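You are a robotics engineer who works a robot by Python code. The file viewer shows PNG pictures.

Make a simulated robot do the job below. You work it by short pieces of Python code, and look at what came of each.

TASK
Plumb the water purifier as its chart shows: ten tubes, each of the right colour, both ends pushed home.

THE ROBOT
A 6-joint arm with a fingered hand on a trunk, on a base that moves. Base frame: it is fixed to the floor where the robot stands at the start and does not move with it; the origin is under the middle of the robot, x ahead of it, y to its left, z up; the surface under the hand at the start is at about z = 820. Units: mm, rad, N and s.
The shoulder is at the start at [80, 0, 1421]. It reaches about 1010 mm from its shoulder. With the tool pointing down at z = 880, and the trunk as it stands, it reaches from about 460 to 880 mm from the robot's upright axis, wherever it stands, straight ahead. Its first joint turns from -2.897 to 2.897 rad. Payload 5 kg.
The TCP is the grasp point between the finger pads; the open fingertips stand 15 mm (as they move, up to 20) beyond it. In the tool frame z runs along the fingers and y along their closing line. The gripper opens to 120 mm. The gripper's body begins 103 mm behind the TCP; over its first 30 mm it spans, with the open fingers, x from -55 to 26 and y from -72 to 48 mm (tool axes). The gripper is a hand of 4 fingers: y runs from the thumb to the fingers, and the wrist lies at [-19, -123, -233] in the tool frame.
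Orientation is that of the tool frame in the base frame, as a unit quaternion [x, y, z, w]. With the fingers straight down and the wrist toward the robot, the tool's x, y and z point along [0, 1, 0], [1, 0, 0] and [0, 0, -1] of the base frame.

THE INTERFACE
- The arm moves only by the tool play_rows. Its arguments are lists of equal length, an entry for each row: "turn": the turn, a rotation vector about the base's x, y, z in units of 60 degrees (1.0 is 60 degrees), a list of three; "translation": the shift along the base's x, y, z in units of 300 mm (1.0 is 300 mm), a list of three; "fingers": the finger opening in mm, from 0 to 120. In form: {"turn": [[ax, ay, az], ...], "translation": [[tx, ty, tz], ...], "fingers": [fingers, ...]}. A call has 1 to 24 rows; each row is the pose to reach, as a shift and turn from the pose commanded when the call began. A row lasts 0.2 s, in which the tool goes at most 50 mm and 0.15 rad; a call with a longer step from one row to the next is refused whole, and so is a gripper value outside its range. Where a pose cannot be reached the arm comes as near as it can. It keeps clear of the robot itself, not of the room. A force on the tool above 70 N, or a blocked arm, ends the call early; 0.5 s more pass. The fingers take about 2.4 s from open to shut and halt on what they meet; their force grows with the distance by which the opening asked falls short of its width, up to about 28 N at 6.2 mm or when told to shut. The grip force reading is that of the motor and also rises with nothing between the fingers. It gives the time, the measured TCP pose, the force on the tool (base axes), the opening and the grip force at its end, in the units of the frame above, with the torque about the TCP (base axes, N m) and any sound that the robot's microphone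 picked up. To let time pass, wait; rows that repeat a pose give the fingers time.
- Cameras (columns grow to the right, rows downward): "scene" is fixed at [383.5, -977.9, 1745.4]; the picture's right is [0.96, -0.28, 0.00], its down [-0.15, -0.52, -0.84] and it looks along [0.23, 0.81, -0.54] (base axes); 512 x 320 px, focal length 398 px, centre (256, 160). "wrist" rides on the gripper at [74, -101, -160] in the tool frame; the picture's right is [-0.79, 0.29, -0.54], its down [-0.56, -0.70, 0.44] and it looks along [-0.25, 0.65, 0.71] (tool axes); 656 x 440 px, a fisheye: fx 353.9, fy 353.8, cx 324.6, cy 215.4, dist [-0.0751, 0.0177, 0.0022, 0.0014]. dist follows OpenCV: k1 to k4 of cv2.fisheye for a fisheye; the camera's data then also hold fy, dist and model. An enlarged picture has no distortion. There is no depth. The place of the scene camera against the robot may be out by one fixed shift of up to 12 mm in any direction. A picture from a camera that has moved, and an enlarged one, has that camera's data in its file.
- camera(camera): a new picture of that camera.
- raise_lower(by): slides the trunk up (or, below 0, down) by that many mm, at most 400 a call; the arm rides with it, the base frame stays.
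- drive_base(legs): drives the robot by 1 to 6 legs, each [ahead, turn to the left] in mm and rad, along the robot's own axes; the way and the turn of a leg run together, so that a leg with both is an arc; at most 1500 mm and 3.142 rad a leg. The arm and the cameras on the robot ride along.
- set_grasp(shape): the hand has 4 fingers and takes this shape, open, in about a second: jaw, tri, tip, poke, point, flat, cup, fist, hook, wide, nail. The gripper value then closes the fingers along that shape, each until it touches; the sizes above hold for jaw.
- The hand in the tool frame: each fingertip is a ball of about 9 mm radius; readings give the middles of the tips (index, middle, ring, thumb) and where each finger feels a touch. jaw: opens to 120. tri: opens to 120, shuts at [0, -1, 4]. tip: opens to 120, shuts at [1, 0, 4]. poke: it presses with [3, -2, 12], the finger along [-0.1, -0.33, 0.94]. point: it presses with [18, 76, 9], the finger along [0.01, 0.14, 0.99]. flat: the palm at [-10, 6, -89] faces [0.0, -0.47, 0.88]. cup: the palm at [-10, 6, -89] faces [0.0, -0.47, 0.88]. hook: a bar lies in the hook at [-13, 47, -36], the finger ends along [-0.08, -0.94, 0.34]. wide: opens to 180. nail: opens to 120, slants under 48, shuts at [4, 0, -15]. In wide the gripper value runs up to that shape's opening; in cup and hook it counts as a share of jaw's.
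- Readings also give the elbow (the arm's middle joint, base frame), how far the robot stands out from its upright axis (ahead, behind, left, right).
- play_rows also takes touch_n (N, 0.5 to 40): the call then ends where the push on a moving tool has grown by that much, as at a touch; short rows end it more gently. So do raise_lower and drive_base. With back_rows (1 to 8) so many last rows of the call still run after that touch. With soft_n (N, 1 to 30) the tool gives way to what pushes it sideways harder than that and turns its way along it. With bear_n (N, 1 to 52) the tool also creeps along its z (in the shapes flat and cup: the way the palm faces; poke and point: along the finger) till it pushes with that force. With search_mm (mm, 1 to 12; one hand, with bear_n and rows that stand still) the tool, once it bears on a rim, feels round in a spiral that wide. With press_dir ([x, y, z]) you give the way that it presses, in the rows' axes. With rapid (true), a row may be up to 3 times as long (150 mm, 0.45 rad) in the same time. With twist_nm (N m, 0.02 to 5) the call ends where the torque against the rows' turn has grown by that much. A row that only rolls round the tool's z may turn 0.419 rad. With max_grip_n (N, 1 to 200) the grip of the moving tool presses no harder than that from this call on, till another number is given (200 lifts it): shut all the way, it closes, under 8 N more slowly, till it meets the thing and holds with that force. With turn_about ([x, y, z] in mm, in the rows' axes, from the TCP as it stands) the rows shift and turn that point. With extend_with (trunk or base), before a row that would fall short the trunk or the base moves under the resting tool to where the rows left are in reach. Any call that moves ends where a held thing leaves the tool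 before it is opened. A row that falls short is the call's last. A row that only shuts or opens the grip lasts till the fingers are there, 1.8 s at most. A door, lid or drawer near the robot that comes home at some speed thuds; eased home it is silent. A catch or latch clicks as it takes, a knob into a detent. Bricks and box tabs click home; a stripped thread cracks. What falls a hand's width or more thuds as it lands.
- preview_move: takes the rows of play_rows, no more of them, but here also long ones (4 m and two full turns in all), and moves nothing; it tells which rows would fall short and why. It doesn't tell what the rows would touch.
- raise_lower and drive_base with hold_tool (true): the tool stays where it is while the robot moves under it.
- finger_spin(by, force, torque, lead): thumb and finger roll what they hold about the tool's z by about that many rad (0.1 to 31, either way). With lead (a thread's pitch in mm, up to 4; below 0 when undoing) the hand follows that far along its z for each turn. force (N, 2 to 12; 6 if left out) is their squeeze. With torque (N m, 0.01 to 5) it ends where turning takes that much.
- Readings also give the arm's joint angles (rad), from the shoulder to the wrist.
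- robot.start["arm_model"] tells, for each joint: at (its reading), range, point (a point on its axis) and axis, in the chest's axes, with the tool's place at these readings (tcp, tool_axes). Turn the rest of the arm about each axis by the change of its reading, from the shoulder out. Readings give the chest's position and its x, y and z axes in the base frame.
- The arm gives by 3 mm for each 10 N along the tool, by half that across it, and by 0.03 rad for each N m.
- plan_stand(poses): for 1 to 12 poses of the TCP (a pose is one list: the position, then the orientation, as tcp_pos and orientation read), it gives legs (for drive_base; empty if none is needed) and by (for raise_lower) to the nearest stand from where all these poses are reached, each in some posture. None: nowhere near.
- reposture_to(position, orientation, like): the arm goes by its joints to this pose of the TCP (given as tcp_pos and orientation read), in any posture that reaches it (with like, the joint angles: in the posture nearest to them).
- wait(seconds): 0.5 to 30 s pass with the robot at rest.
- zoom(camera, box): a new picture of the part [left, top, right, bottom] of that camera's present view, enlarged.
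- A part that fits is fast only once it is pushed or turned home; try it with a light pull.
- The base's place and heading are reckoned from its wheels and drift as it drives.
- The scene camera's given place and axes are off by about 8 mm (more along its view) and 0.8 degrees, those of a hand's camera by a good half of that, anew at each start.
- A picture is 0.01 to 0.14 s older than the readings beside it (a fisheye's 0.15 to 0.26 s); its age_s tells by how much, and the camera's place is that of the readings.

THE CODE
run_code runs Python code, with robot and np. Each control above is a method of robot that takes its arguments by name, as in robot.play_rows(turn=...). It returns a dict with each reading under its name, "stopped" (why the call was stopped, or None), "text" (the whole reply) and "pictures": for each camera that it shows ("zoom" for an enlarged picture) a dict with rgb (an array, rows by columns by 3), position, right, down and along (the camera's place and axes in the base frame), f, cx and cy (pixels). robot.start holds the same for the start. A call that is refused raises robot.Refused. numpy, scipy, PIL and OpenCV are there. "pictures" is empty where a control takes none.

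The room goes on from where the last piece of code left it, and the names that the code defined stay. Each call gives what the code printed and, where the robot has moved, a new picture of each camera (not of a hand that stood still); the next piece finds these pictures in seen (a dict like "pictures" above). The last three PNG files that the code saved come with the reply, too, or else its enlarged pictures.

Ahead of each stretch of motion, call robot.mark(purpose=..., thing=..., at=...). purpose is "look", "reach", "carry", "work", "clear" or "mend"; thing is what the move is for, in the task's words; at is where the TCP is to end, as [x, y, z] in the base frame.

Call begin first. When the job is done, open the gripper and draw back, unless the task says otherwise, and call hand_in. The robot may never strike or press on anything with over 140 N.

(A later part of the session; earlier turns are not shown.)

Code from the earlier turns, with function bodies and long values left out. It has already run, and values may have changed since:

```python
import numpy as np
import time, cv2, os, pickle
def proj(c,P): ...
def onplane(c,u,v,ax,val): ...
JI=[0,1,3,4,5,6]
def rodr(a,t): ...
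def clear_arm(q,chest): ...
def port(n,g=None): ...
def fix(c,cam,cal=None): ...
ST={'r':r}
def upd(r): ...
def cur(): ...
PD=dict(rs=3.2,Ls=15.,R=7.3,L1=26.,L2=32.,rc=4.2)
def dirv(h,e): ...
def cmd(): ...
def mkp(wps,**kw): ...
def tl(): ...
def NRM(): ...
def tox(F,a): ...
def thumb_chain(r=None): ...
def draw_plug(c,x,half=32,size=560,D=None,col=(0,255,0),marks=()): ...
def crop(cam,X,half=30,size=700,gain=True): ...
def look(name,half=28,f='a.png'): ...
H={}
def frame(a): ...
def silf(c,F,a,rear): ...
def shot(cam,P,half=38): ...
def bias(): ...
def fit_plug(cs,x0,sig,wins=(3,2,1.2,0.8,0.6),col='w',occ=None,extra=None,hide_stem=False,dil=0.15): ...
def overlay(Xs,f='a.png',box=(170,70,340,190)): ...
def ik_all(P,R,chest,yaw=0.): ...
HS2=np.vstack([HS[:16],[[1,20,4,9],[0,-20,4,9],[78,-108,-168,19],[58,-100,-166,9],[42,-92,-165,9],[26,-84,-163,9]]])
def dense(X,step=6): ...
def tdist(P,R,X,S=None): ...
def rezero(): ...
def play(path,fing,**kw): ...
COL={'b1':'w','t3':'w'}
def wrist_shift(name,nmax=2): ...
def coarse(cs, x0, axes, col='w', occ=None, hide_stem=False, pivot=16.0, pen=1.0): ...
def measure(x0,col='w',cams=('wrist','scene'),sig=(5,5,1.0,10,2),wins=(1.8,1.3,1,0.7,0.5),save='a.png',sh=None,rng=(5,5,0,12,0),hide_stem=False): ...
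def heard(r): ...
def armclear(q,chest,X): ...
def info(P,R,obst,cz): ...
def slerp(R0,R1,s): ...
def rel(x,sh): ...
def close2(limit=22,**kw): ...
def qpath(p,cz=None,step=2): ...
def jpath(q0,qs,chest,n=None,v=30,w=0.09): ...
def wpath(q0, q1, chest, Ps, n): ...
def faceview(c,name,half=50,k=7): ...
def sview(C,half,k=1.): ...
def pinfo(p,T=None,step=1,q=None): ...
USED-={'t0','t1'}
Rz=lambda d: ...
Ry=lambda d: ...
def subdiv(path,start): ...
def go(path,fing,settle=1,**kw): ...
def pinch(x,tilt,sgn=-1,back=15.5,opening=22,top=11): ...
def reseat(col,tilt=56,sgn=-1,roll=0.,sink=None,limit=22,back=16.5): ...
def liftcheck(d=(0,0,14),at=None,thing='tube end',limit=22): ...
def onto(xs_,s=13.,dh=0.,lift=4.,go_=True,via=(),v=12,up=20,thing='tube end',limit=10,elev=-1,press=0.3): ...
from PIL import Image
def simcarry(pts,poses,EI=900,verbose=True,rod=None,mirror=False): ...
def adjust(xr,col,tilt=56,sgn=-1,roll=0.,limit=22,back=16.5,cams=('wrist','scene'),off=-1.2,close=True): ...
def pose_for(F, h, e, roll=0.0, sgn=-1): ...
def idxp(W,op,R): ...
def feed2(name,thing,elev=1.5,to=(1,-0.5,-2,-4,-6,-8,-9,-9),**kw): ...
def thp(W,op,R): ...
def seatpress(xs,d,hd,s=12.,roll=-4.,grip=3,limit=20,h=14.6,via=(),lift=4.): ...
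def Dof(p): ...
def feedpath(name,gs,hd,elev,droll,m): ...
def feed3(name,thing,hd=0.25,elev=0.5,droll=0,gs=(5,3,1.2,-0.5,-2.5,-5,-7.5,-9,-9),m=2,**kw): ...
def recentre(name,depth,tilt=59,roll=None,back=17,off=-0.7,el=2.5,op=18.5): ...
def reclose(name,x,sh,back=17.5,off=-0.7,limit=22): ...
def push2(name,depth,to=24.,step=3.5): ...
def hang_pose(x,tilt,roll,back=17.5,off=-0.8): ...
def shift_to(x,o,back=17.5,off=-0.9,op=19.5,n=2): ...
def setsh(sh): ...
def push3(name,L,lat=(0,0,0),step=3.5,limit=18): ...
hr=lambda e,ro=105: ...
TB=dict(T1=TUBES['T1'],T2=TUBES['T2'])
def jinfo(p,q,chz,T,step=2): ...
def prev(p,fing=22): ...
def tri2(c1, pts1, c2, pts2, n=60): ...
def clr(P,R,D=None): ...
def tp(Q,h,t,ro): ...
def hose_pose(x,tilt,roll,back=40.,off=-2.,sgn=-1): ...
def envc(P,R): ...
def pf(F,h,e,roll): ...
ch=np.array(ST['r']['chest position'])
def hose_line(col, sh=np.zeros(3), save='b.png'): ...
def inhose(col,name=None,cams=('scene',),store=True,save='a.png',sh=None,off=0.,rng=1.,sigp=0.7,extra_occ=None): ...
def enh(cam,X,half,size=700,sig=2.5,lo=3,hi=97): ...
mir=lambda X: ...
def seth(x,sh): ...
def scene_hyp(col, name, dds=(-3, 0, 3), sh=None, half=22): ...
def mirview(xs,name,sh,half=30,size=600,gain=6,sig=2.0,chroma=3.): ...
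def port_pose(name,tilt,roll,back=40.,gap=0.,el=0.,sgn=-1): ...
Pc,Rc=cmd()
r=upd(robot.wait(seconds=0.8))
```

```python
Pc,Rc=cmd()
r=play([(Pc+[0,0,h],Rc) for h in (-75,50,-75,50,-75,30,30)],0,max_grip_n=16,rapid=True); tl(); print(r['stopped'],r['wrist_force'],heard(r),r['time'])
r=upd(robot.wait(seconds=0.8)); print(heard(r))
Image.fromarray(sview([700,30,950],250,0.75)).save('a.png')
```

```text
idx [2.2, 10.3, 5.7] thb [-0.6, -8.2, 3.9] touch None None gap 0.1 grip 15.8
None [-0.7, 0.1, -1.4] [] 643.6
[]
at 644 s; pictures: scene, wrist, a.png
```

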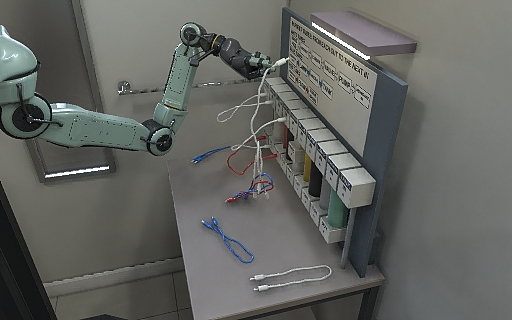

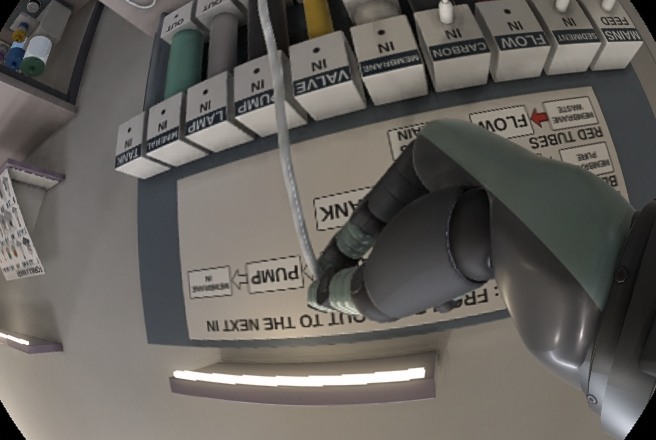

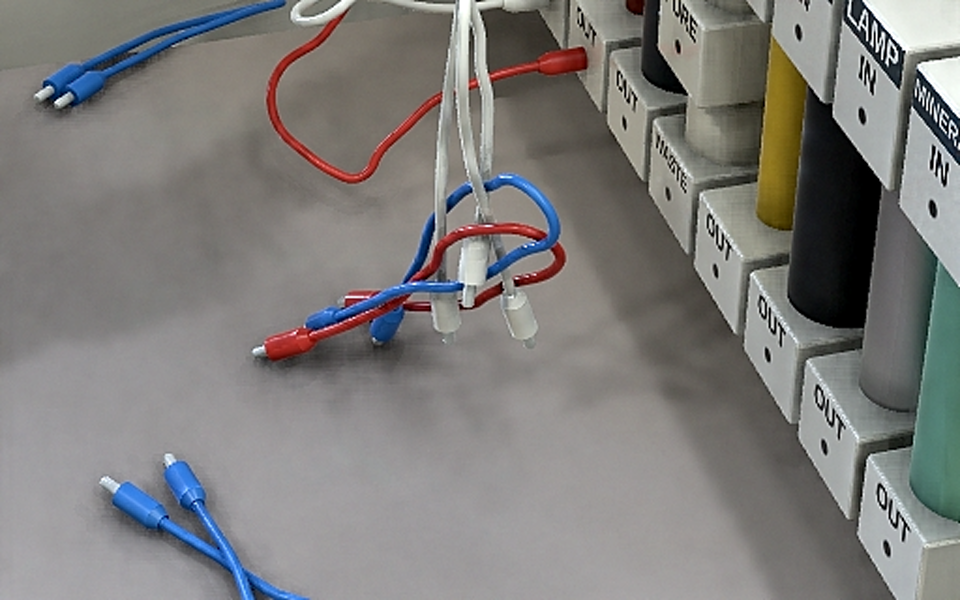

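```python
Pc,Rc=cmd()
r=play([(Pc+[0,0,h],Rc) for h in (-75,55,-75,55,-75,15,15)],0,max_grip_n=16,rapid=True); tl(); print(r['stopped'],r['wrist_force'],heard(r),r['time'])
r=upd(robot.wait(seconds=0.8)); print(heard(r))
Image.fromarray(sview([700,30,950],250,0.75)).save('a.png')
```

```text
idx [2.2, 10.3, 5.7] thb [-0.6, -8.2, 3.9] touch None None gap 0.1 grip 16.0
None [0.4, -0.2, -0.6] [] 647.1
[]
at 648 s; pictures: scene, wrist, a.png
```

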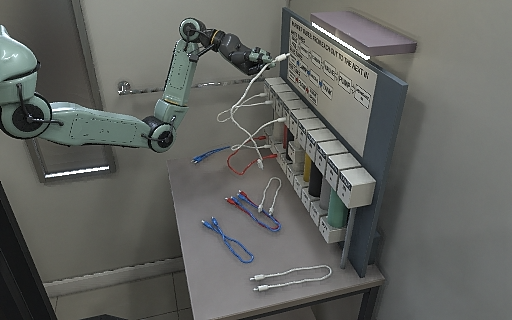

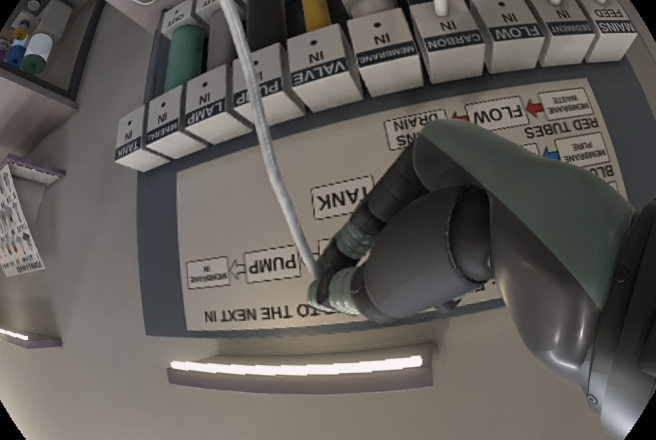

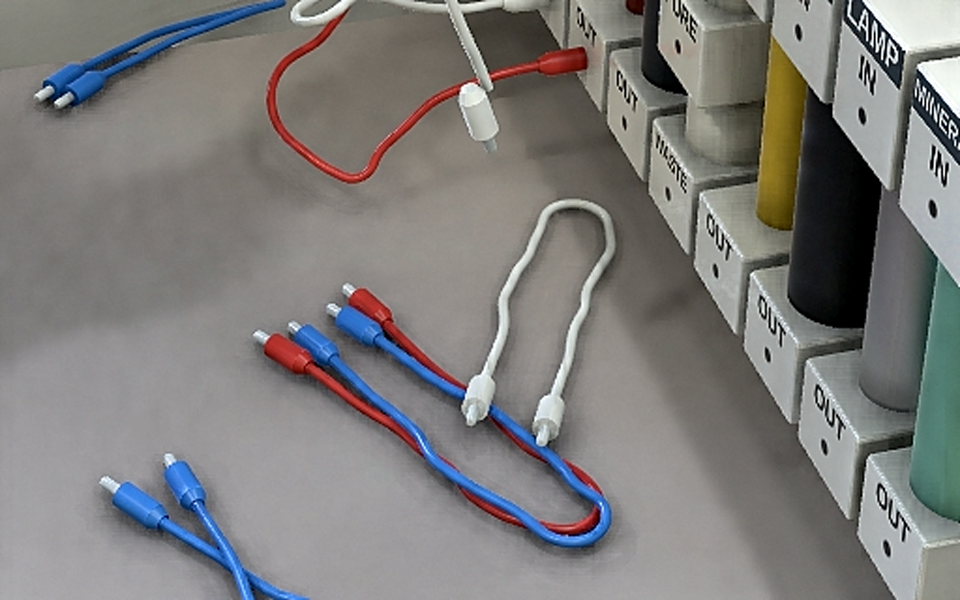

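```python
P,R=cur(); x0=tox(P+R@H['Ft'],R@H['at']); print(x0)
Image.fromarray(np.hstack([crop('wrist',x0[:3],45),crop('scene',x0[:3],55)])).save('b.png')
x,q=inhose('w',None,store=False,rng=2.)
```

```text
[ 766.51   70.47 1399.13  -22.18   31.81]
held [ 780.78   79.   1393.9    -5.93   22.78] [(0.88, 109)] sd [0.42 1.27 0.46 1.45 0.56] sh [-0.43 -1.07  0.6 ] back 48.8 res [-1.  -2.2 -0.3] tilt 42 yaw 13.3
at 650 s; pictures: b.png, a.png
```

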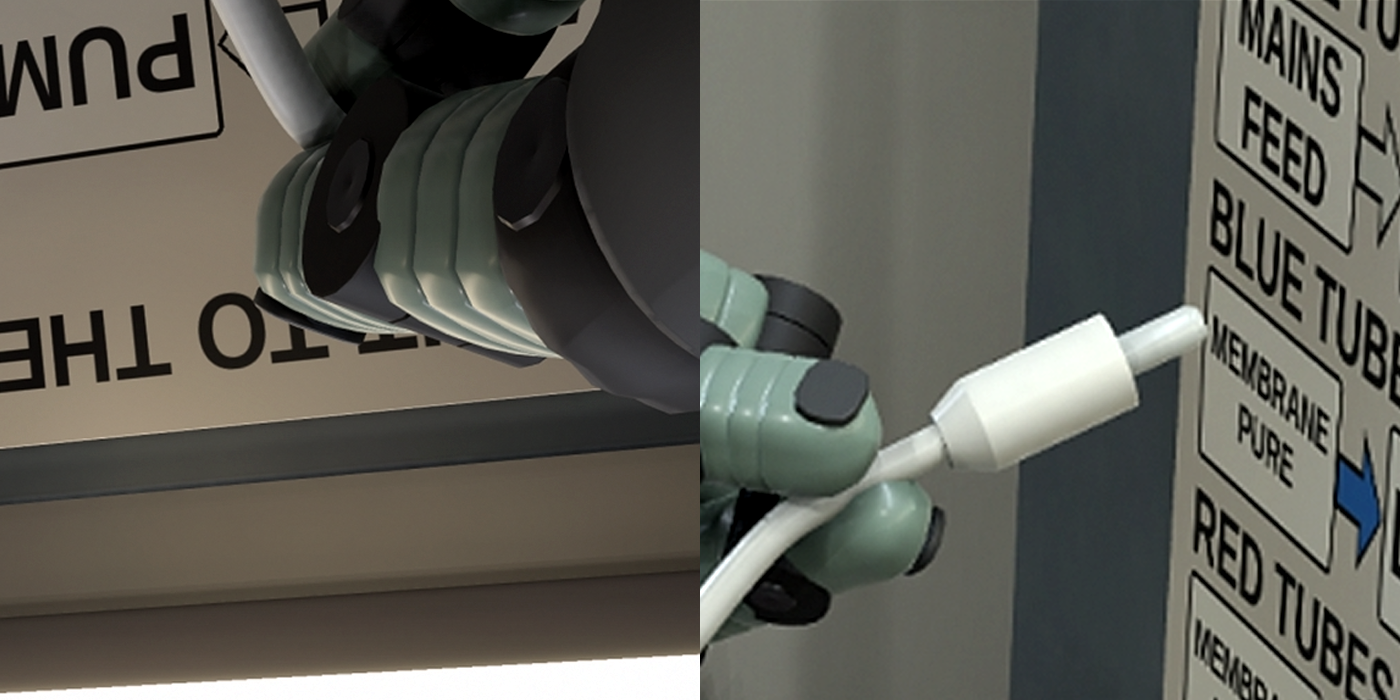

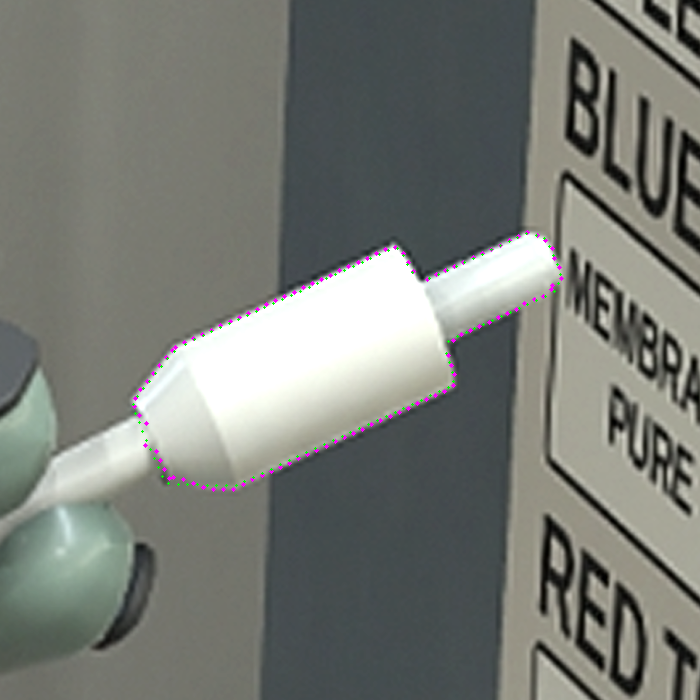

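```python
seth(x,np.array([-0.43,-1.07,0.6]))
def hold_pose(F,h,e,roll):
    # hand pose that puts the held plug's front at F; roll is that of the closing line about the plug's axis
    a=dirv(h,e); l=np.cross([0,0,1],dirv(h,0)); yw=rodr(a,np.radians(roll))@l*(1 if H['at'][0]<0 else -1); at=H['at']; yt=np.array([0,1.,0])-at[1]*at; yt/=np.linalg.norm(yt)
    R=np.c_[a,yw,np.cross(a,yw)]@np.c_[at,yt,np.cross(at,yt)].T; return np.array(F,float)-R@H['Ft']-bias(),R
W=[hold_pose([790,75,1270],-3,12,-62),hold_pose([805,71,1140],0,2,-60),hold_pose(port('t5')-[27,0,0],0.25,0,-60)+(0.7,)]
p=mkp(W,v=36,w=0.12); pinfo(p,TB,2); print(Dof(p))
robot.mark(purpose='carry',thing='white tube end to VALVE IN',at=p[-1][0].round().tolist())
r=go(p,0,max_grip_n=14); tl(); print(r['stopped'],r['wrist_force'],heard(r))
r=upd(robot.wait(seconds=0.5))
x,q=inhose('w','t5',store=False,rng=1.3)
Image.fromarray(sview([740,80,950],200,0.6)).save('b.png')
```

```text
0  [ 731.   87. 1366.] [-0.51  0.94  1.79 -0.98 -1.67 -2.09] arm 259 env 147 
2  [ 735.   83. 1305.] [-0.46  0.88  1.84 -0.83 -1.75 -2.05] arm 237 env 139 
4  [ 741.   79. 1236.] [-0.41  0.8   1.85 -0.67 -1.79 -2.  ] arm 214 env 99 
6  [ 749.   75. 1167.] [-0.38  0.73  1.81 -0.57 -1.77 -1.97] arm 195 env 73 
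8  [ 764.   74. 1120.] [-0.35  0.7   1.72 -0.52 -1.72 -1.94] arm 188 env 59 
9  [ 767.   74. 1113.] [-0.35  0.7   1.7  -0.51 -1.71 -1.93] arm 188 env 56 
552.2516059395136
   idx [2.2, 10.3, 5.7] thb [-3.2, -7.0, 3.9] touch None None gap 0.1 grip 14.4
None [0.5, -0.2, 0.1] []
held [ 817.56   75.12 1109.33    3.39   -1.02] [(0.86, 103)] sd [0.31 0.83 0.51 0.64 0.42] sh [0.   0.35 1.  ] back 46.9 res [-1.4 -1.7 -0.8] tilt 39 yaw 15.8 ('tip-port', array([-16.08,   4.69,  -1.02]))
at 653 s; pictures: scene, wrist, a.png, b.png
```

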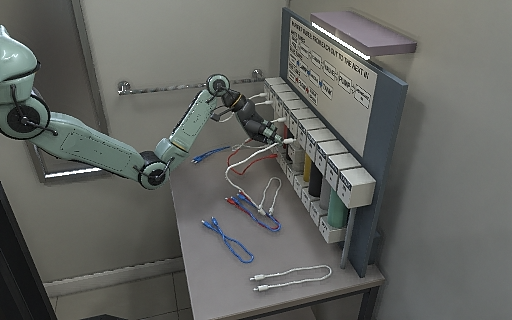

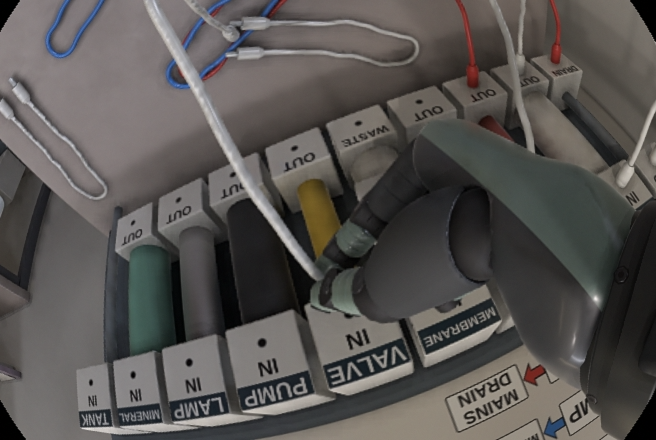

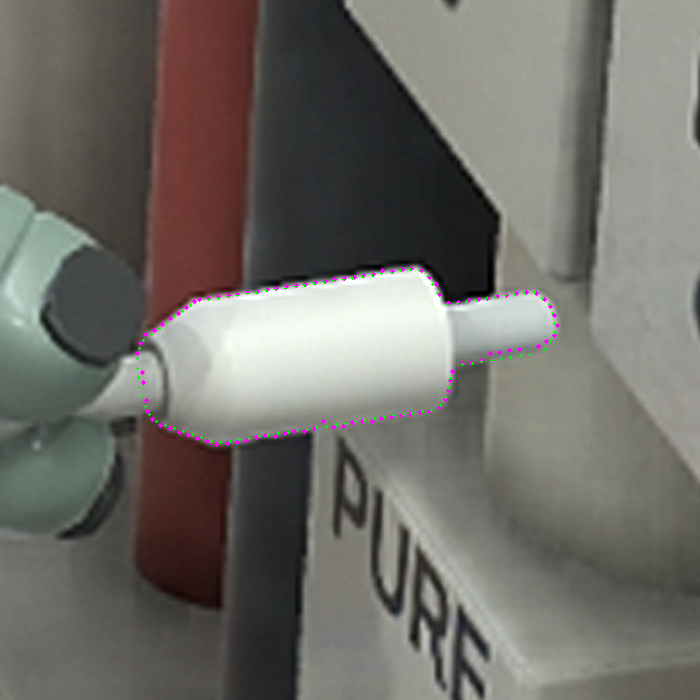

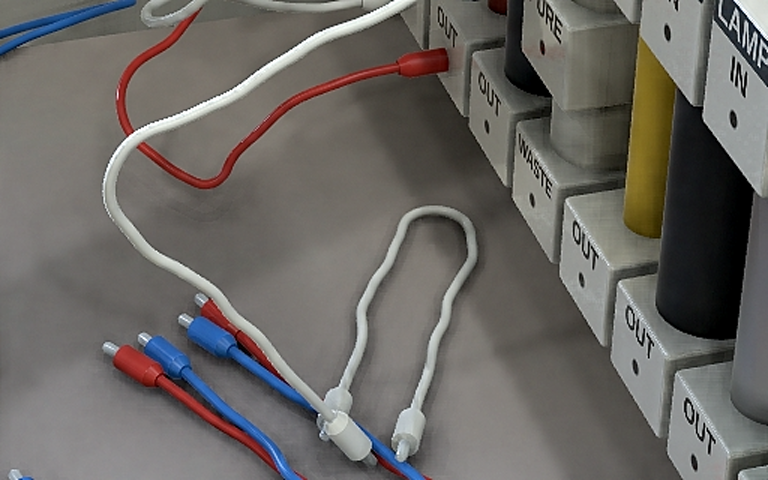

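```python
seth(x,np.array([0,0.35,1.0]))
p=feedpath('t5',(11,7,4,3.,3.),0.25,0.5,0,3)
robot.mark(purpose='work',thing='white tube end into VALVE IN',at=(p[-1][0]+[17,0,0]).round().tolist())
r=play(p,0,max_grip_n=14); tl(); print(r['wrist_force'])
def inhose2(col,name,store=True,cams=('scene',),half=24,sigp=1.0,sd_pred=1.2):
    # small refit round the predicted pose
    P,R=cur(); sh,_=wrist_shift(name,2)
    if sh is None: sh=cmd()[0]+H['b']-P
    P=P+sh; x0=tox(P+R@H['Ft'],R@H['at']); cs=[shot(k,x0[:3]-4*R@H['at'],36) for k in cams]
    for k,c in zip(cams,cs):
        if k=='wrist': c['position']=c['position']+sh
    occ=thumb_chain()+np.r_[sh,0]; a=R@H['at']; rd=x0[:3]-cs[-1]['position']; rd/=np.linalg.norm(rd); v=np.cross(rd,a); v/=np.linalg.norm(v); w=np.cross(v,rd)
    x1=coarse(cs,x0,[('t',w,np.arange(-3,3.1,.75)),('t',v,np.arange(-4,4.1,0.8)),('r',rd,np.arange(-6,6.1,1.5))],col,occ,False,pivot=0.,pen=2.)
    x,q,sd=fit_plug(cs,x1,(sd_pred,sd_pred,sd_pred,4,4),wins=(1.5,1.2,0.8,0.6,0.5),col=col,occ=occ); a=dirv(x[3],x[4]); T=x[:3]+PD['Ls']*a
    print('pred',x0,'\nfit ',x,[t[:2] for t in q],'sd',sd,'sh',sh,'tip-port',T-port(name))
    if store: seth(x,sh)
    c=shot('scene',port(name),16); m_=proj(c,port(name))[0]; k=c['f']/np.linalg.norm(port(name)-c['position']); size=700; sc=size/(2*18*k); Mx=np.array([[sc,0,size/2-sc*m_[0]],[0,sc,size/2-sc*m_[1]]])
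    im=cv2.warpAffine(c['rgb'],Mx,(size,size),flags=cv2.INTER_CUBIC).astype(np.float32); md=np.median(im[250:450,380:520]); im=np.clip((im-md)*3+140,0,255).astype(np.uint8)
    mir=lambda X:X-2*((X-port(name))@NRM())*NRM()
    for F_,a_,cc in ((x[:3],a,(0,255,0)),(mir(x[:3]),mir(x[:3]+a)-mir(x[:3]),(255,0,255))):
        L,N,part,_=silf(c,F_,a_,False)
        for u_,v_ in proj(c,F_+L@frame(a_))@Mx[:,:2].T+Mx[:,2]: cv2.circle(im,(int(u_),int(v_)),1,cc,-1)
    Image.fromarray(np.hstack([draw_plug(cs[0],x,half=40,size=700,marks=[port(name)]),im])).save('a.png'); return x,sh
x,sh=inhose2('w','t5')
```

```text
idx [3.1, 10.2, 5.8] thb [-3.2, -7.0, 3.9] touch None None gap 0.1 grip 13.8
[-0.2, 0.4, -0.8]
pred [ 830.1    71.6  1110.45    0.63    0.32] 
fit  [ 830.54   71.59 1110.91   -0.09    0.4 ] [(0.75, 104)] sd [0.41 0.96 0.59 0.97 0.62] sh [ 0.   -0.15  1.85] tip-port [-3.07  0.33  0.9 ]
at 655 s; pictures: scene, wrist, a.png
```

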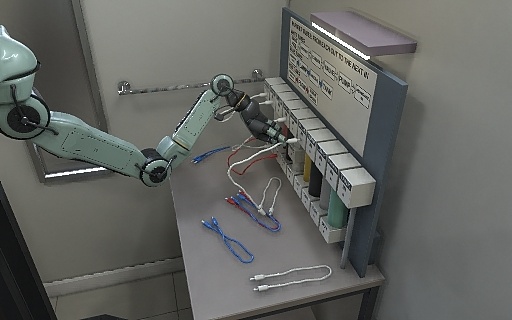

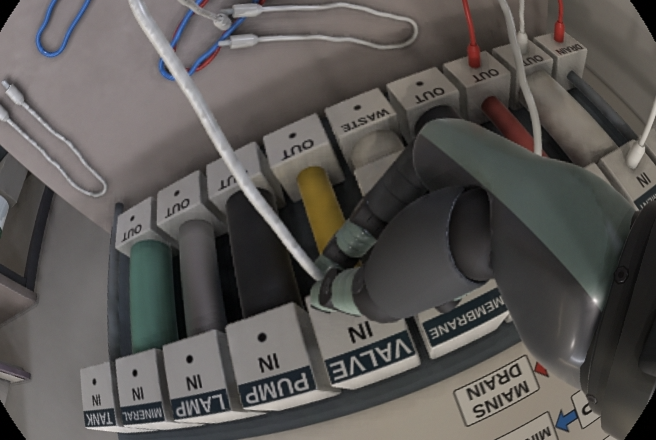

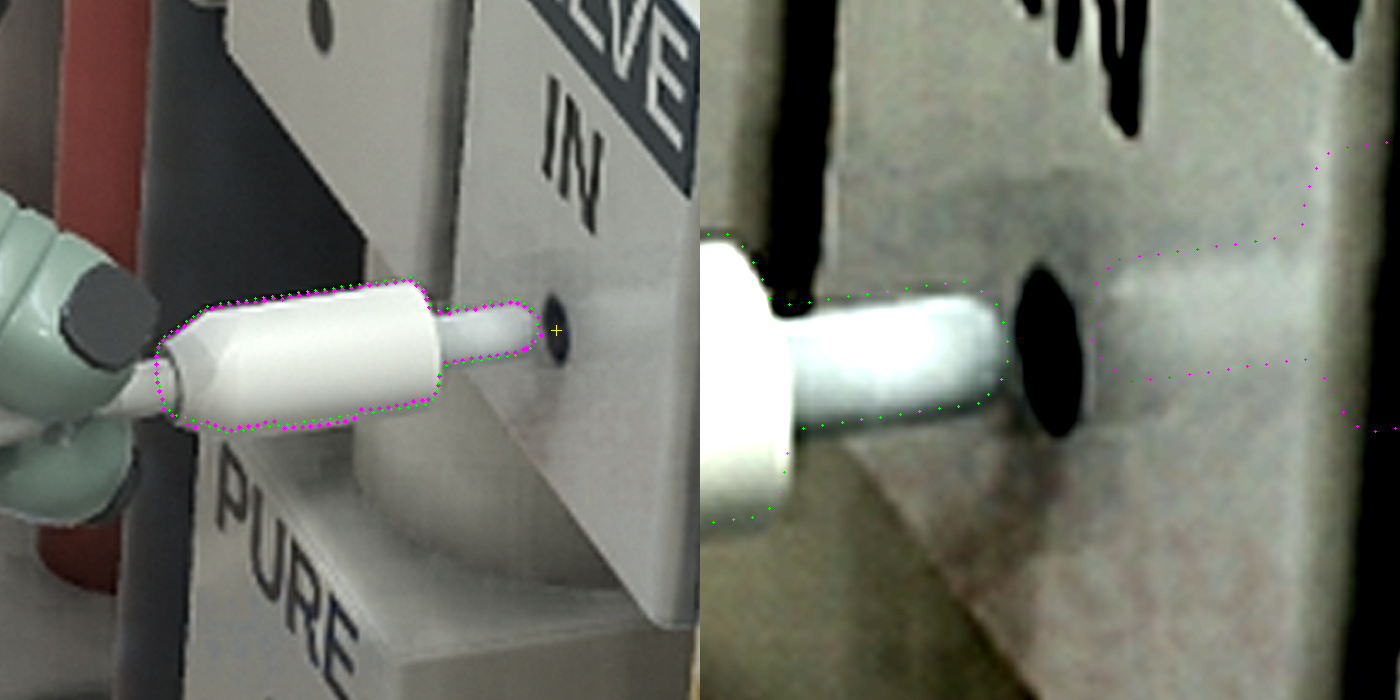

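```python
def feedin(name,corr=None,depth=6.,limit=14):
    Pc,Rc=cmd(); e=H['x'][:3]+PD['Ls']*dirv(H['x'][3],H['x'][4])-port(name); n=NRM(); gap=-e@n; d=-(e+gap*n)*0.8 if corr is None else np.array(corr,float)
    r=play([(Pc+d+n*s,Rc) for s in (max(gap-2,0.3),gap-0.4,gap+1.5,gap+3.5,gap+depth,gap+depth)],0,max_grip_n=limit); tl(); print(' fed F',r['wrist_force'],heard(r),'lag',cur()[0]-cmd()[0]-H['b']); return r
r=feedin('t5')
x,sh=inhose2('w','t5',store=False)
```

```text
idx [3.1, 10.2, 5.8] thb [-3.2, -7.0, 3.9] touch None None gap 0.1 grip 13.7
 fed F [-1.9, 0.0, -0.7] [] lag [-0.67 -1.92 -0.02]
pred [ 838.94   70.89 1109.28   -0.09    0.4 ] 
fit  [ 838.01   71.89 1110.28   -1.01    2.27] [(0.73, 105)] sd [0.47 0.96 0.59 2.32 1.46] sh [ 0.    1.45 -0.89] tip-port [4.39 0.4  0.72]
at 656 s; pictures: scene, wrist, a.png
```

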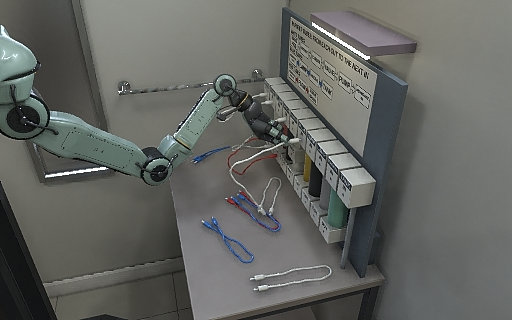

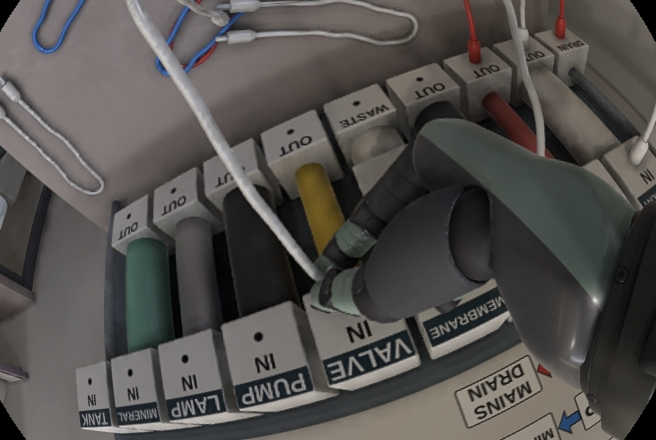

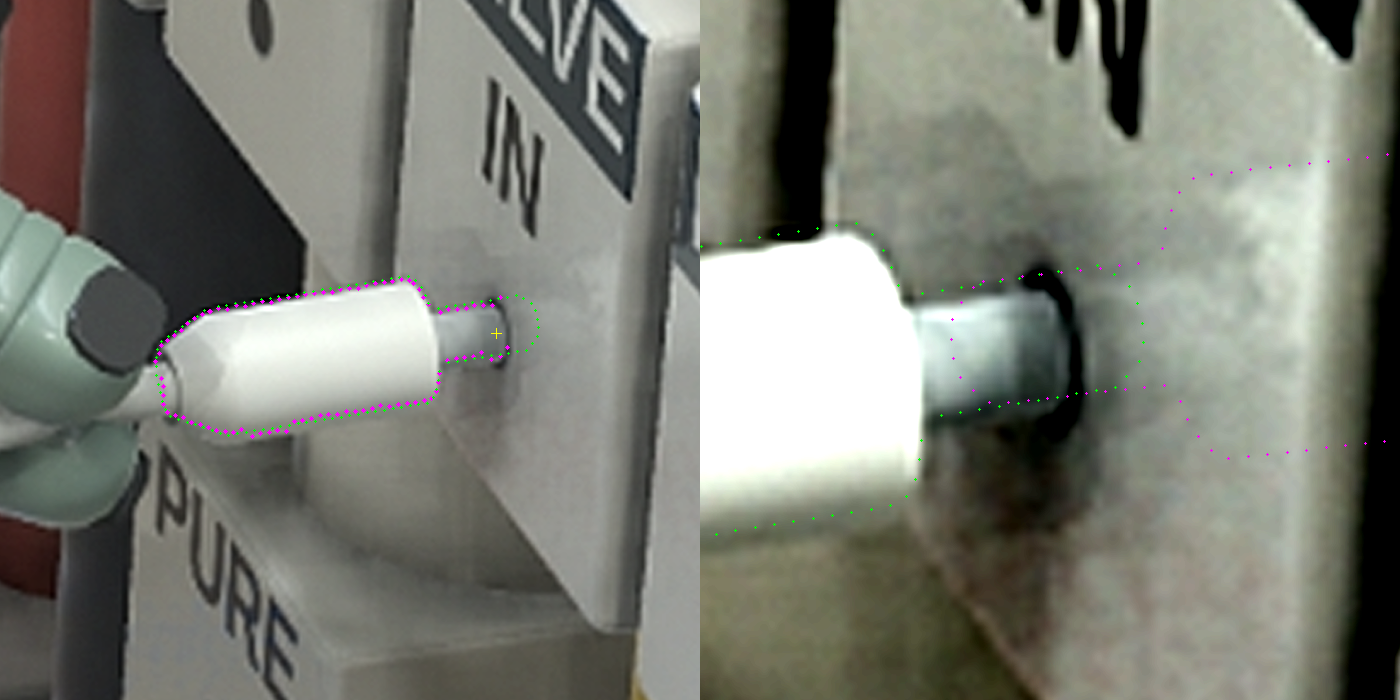

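```python
def slide(L,limit=5,lat=(0,0,0)):
    Pc,Rc=cmd(); k=int(np.ceil(L/3)); P0=cur()[0]
    r=play([(Pc+np.array(lat,float)+NRM()*L*(i+1)/k,Rc) for i in range(k)]+[(Pc+np.array(lat,float)+NRM()*L,Rc)],0,max_grip_n=limit); tl(); print(' slid',cur()[0]-P0,'F',r['wrist_force'],heard(r)); return r
r=slide(11)
look('t5',half=36)
```

```text
idx [2.9, 9.0, 6.8] thb [-1.6, -9.5, 3.6] touch None None gap 0.1 grip 5.0
 slid [9.8 1.6 0.7] F [-10.2, 0.0, -0.3] []
at 657 s; pictures: scene, wrist, a.png
```

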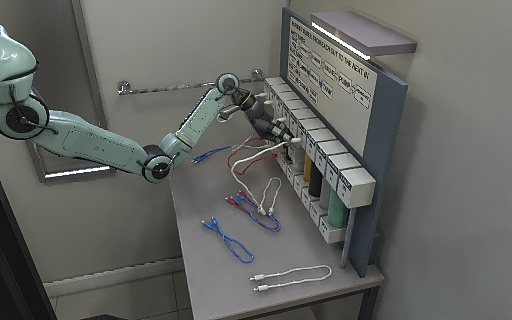

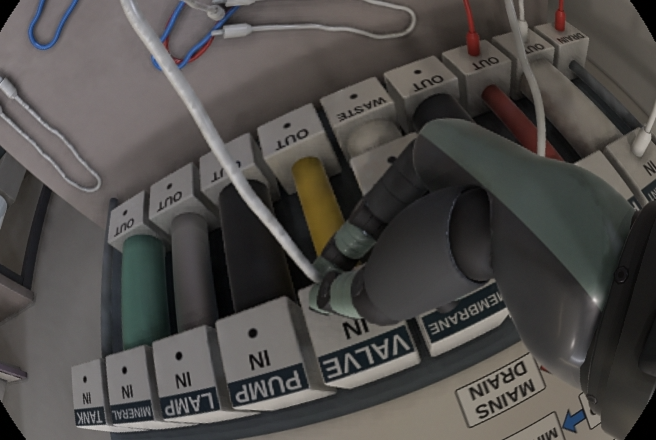

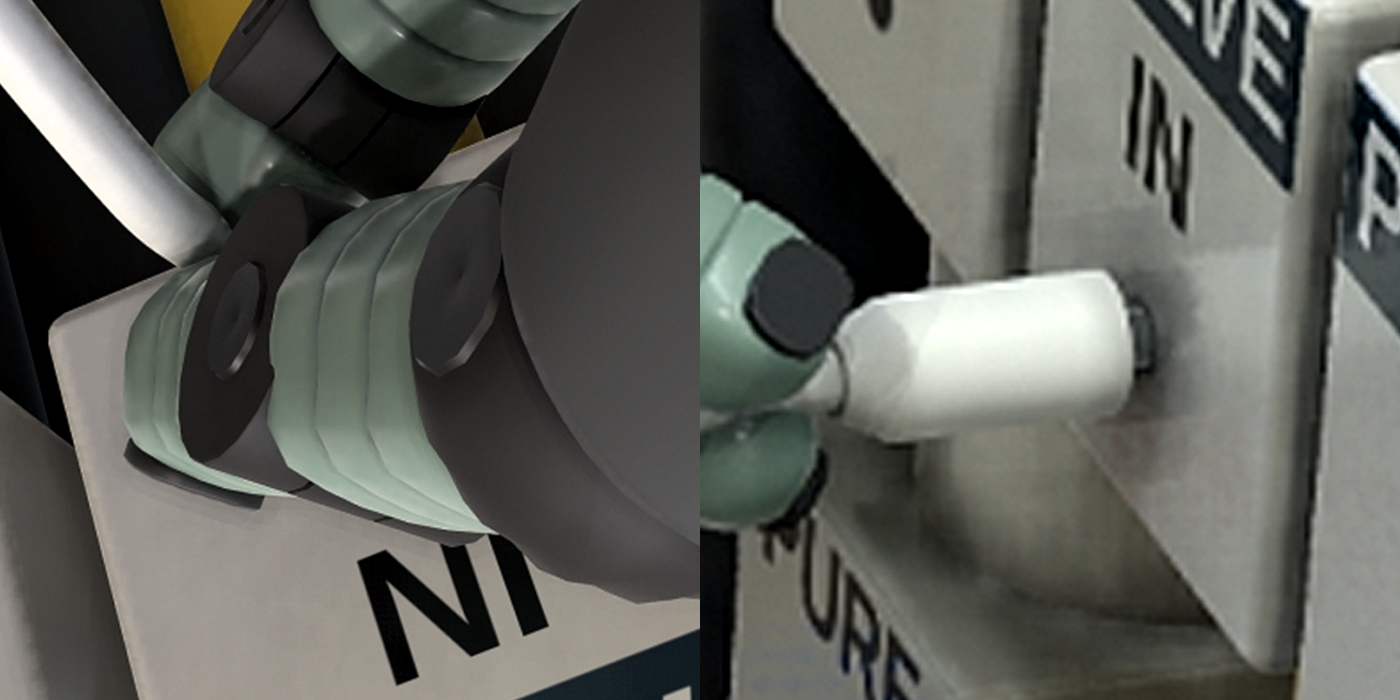

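```python
def home(L,limit=20,tn=13,lat=(0,0,0)):
    Pc,Rc=cmd(); k=int(np.ceil(L/2)); P0=cur()[0]; lat=np.array(lat,float)
    r=play([(Pc+lat+NRM()*L*(i+1)/k,Rc) for i in range(k)]+[(Pc+lat+NRM()*L,Rc)]*2,0,max_grip_n=limit,touch_n=tn); tl(); print(' pushed',cur()[0]-P0,'F',r['wrist_force'],r['stopped'] and r['stopped'][:17],heard(r))
    return any('snap' in l or 'click' in l for l in heard(r))
ok=home(9); look('t5',half=36)
```

```text
idx [2.0, 8.0, 6.2] thb [-1.5, -6.8, 4.2] touch [-3.8, 10.7, 11.5] None gap 0.1 grip 19.4
 pushed [ 4.6 -0.2 -0.3] F [-17.2, 0.0, -1.7] None ['heard: snap']
at 660 s; pictures: scene, wrist, a.png
```

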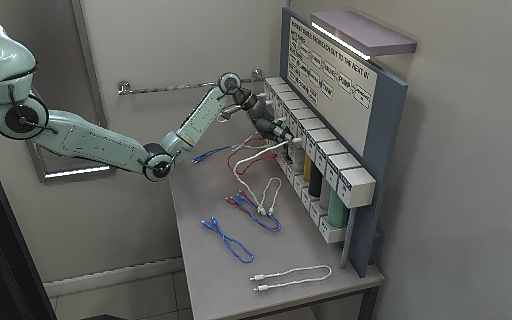

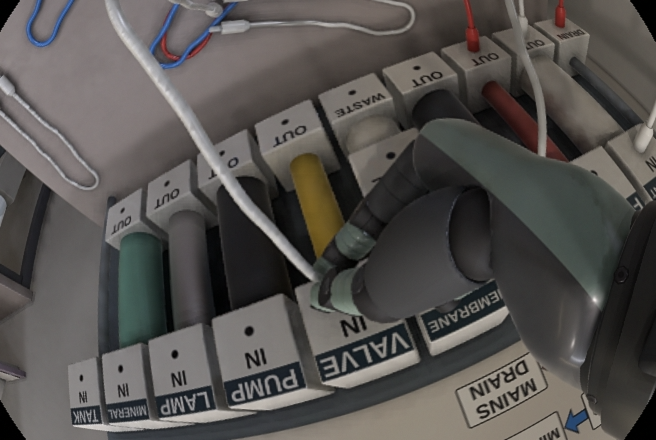

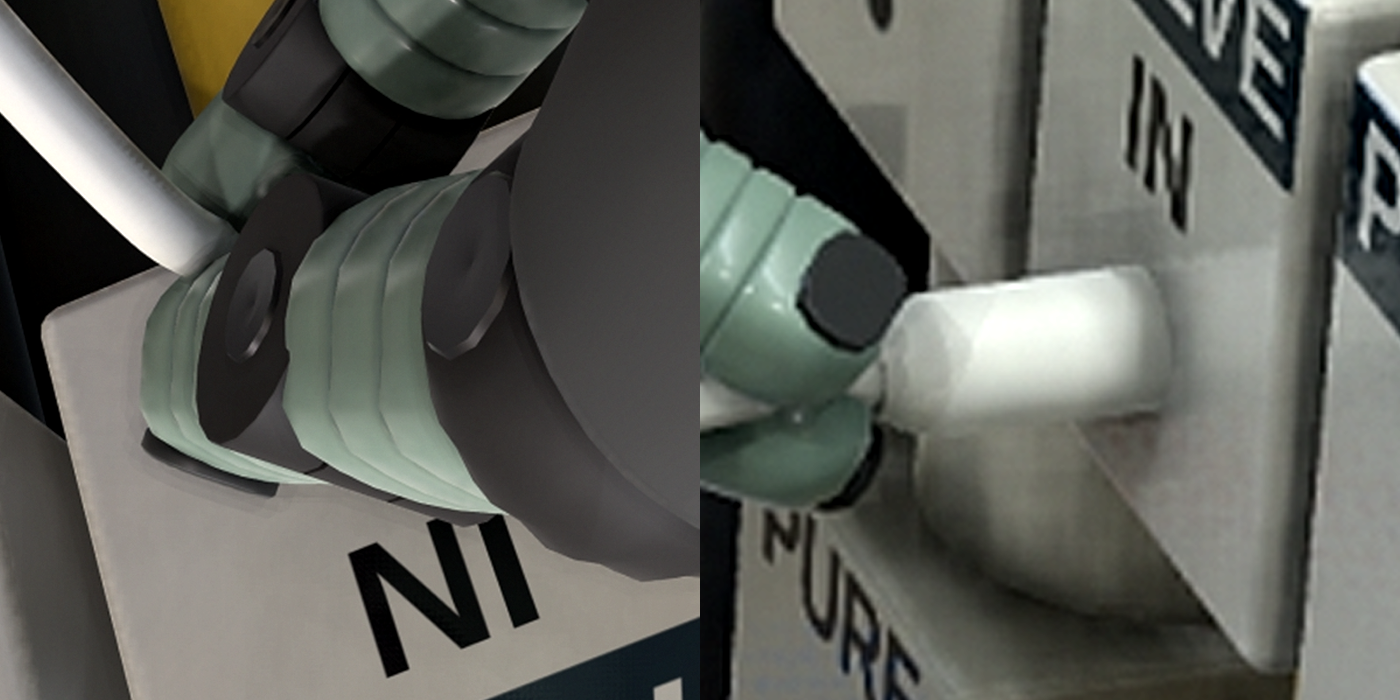

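```python
def finish2(name,col,op=22,pull=4.5):
    Pc,Rc=cmd(); P0=cur()[0]; n=NRM(); u0=max(0,-ST['r']['wrist_force'][0])*0.42
    robot.mark(purpose='work',thing='light pull on the tube end',at=(P0-n*4).round().tolist())
    r=play([(Pc-n*s,Rc) for s in (u0*0.5,u0,u0+pull*0.6,u0+pull,u0+pull,u0+pull)],0,max_grip_n=10); print(' pull',r.get('mean force'),cur()[0]-P0)
    robot.mark(purpose='clear',thing='plugged tube end',at=(P0-n*30).round().tolist())
    r=play([(Pc-n*(u0+pull-2),Rc)]*3,op); tl(); print(' F',r['wrist_force']); rezero(); USED.add(name); COL[name]=col; return r
r=finish2('t5','w')
r=upd(robot.wait(seconds=0.5))
Image.fromarray(sview([720,50,950],200,0.6)).save('b.png')
Image.fromarray(np.hstack([crop('wrist',np.array([715,5,835.]),70),crop('scene',np.array([715,5,835.]),70)])).save('a.png')
```

```text
pull [-0.53, 1.63, 0.44] [-3.8 -0.6 -1.3]
   idx [0.8, 21.0, 5.6] thb [1.0, -22.3, 2.8] touch None None gap 23.6 grip 0.1
 F [-0.2, -0.1, -1.0]
at 663 s; pictures: scene, wrist, b.png, a.png
```

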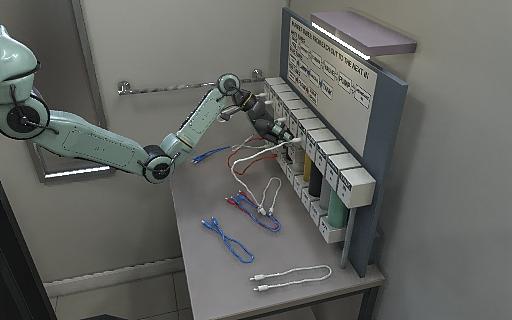

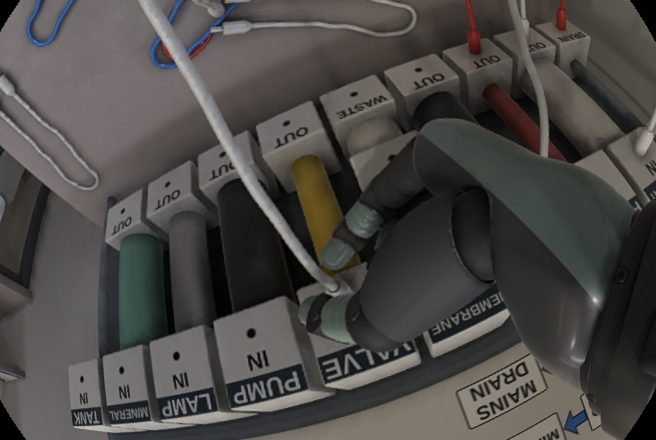

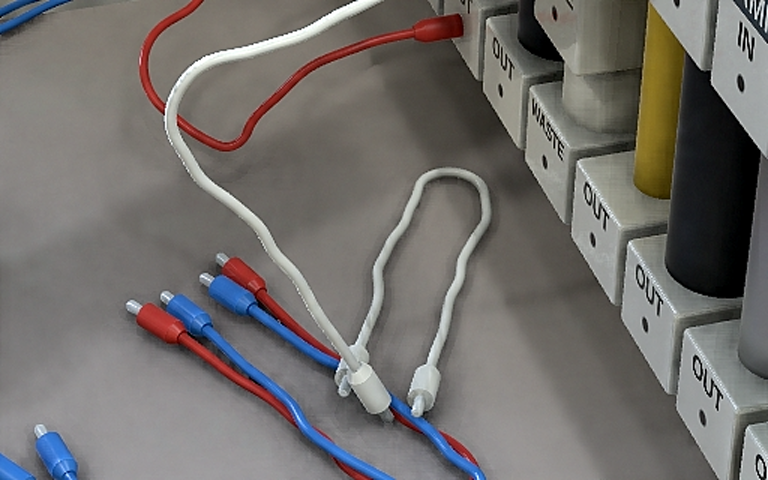

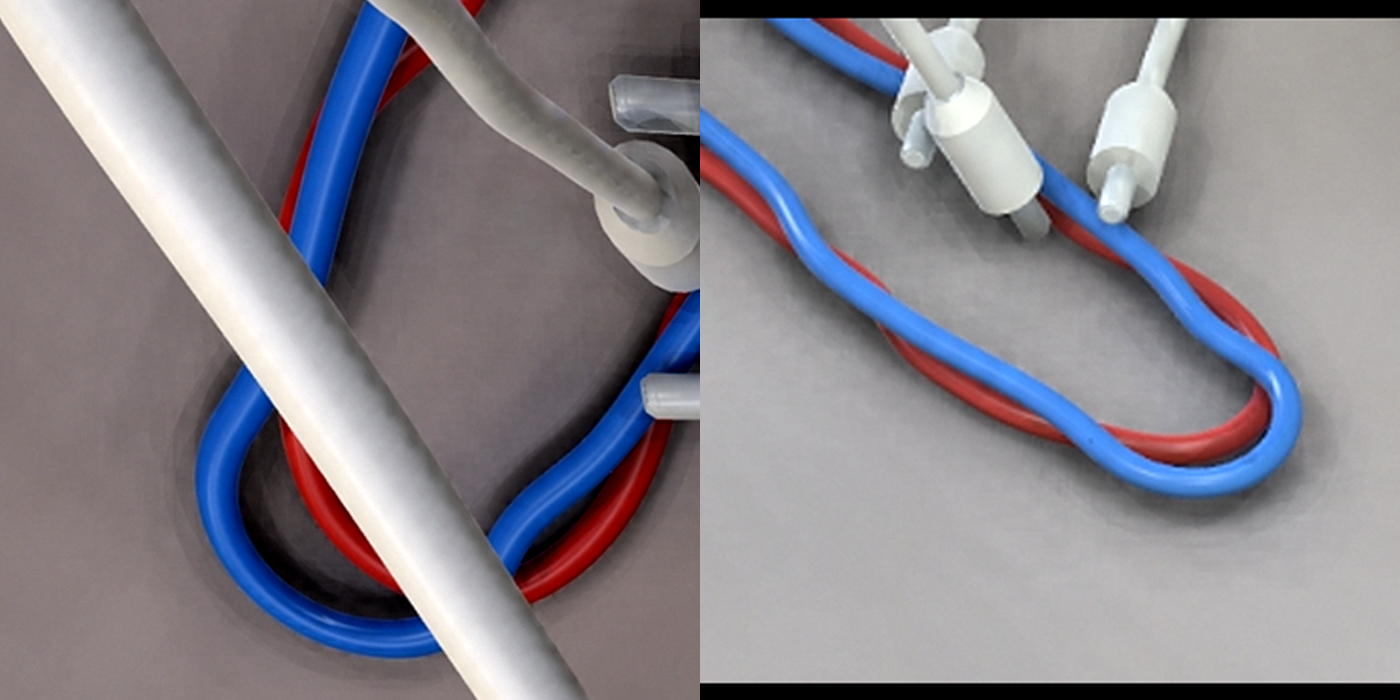

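```python
cs_=shot('scene',np.array([720,50,950.]),200); k=2.5*0.6
A=onplane(cs_,388/k,417/k,2,823); print(A)
x0=np.r_[A-13*dirv(-15,-55),-15,-55]
xh=measure(x0,'w',sig=(6,6,3,15,10),rng=(5,5,3,20,12),save='a.png')
cw=fix(robot.camera(camera='wrist')['pictures']['wrist'],'wrist')
up_=tri2(cw,[(300,255),(270,215),(240,165),(205,100),(175,50),(148,8)],cs_,np.array([(470,-30),(380,0),(290,38),(215,60),(180,88),(170,125),(195,175)])/k)
```

```text
[727.6   55.51 823.  ]
plug [721.97  57.02 833.21 -10.   -62.98] [(0.41, 76), (0.89, 92)] sd [0.06 0.07 0.1  0.59 0.17]
(300, 255) [ 768.9   65.4 1101.7] 4.2
(270, 215) [ 744.3   63.9 1093.6] 0.1
(240, 165) [ 713.8   64.8 1085.6] 0.1
(205, 100) [ 682.2   65.8 1074.7] 0.0
(175, 50) [ 657.4   65.8 1069.2] 0.1
(148, 8) [ 635.9   65.2 1065.8] 0.0
at 663 s; pictures: a.png
```

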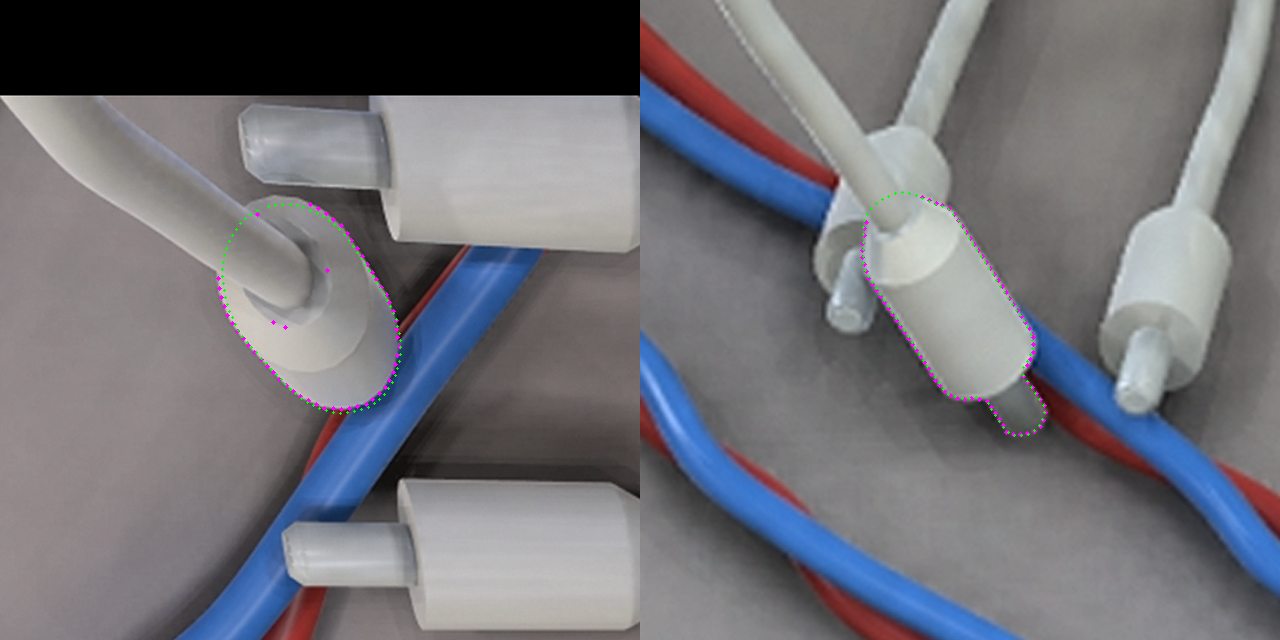

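```python
Xh=np.array([[847,71,1110],[816,70,1109],[769,66,1101],[714,65,1086],[657,66,1069],[625,65,1060],[603,65,1042],[598,65,1018],[612,64,985],[650,63,945],[680,62,905],[709,59,860.]]); overlay([Xh],'c.png',box=(200,110,330,230))
DH=dense(Xh[:-1])
for tilt in (45,55):
    for roll in (45,60,75,90):
        P,R,up=hose_pose(xh,tilt,roll,40,-1); s=ik_all(P,R,ch); d=tdist(P,R,DH,HS2[np.r_[2:16,18:22]])
        print(tilt,roll,'own %.0f'%d[0],'env',envc(P,R),'D %.0f'%Dof([(P,R)]),s[0][JI] if s else None,s and round(clear_arm(s[0],ch)))
for roll in (20,30,40,50):
    print(roll,[clr(*port_pose('b3',48,roll,42,g)) for g in (0,30,60,100)],envc(*port_pose('b3',48,roll,38,0)),Dof([port_pose('b3',48,roll,38,-8)]))
```

```text
45 45 own 32 env 33 D 654 [ 0.26  0.51  1.23  1.02 -1.45 -0.82] 137
45 60 own 31 env 31 D 624 [ 0.27  0.37  1.38  1.07 -1.25 -0.68] 112
45 75 own 31 env 30 D 598 [ 0.26  0.23  1.51  1.08 -1.02 -0.55] 92
45 90 own 30 env 30 D 577 [ 0.21  0.11  1.6   1.06 -0.74 -0.39] 73
55 45 own 29 env 33 D 617 [ 0.22  0.42  1.42  0.9  -1.38 -0.81] 133
55 60 own 28 env 31 D 590 [ 0.23  0.3   1.54  0.9  -1.18 -0.64] 118
55 75 own 27 env 31 D 567 [ 0.2   0.18  1.64  0.86 -0.95 -0.45] 105
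55 90 own 26 env 30 D 550 [ 0.14  0.08  1.71  0.72 -0.7  -0.17] 93
20 [[163, 16, 41], [161, 10, 46], [156, 7, 56], [149, 20, 72]] 29 654.386539720613
30 [[178, 30, 48], [173, 22, 51], [163, 18, 58], [155, 19, 74]] 29 669.2045926602872
40 [[185, 43, 51], [180, 32, 54], [170, 29, 61], [161, 20, 77]] 29 687.297103219226
50 [[191, 53, 54], [186, 44, 57], [178, 37, 63], [169, 24, 80]] 26 707.886710601369
at 663 s; pictures: c.png
```

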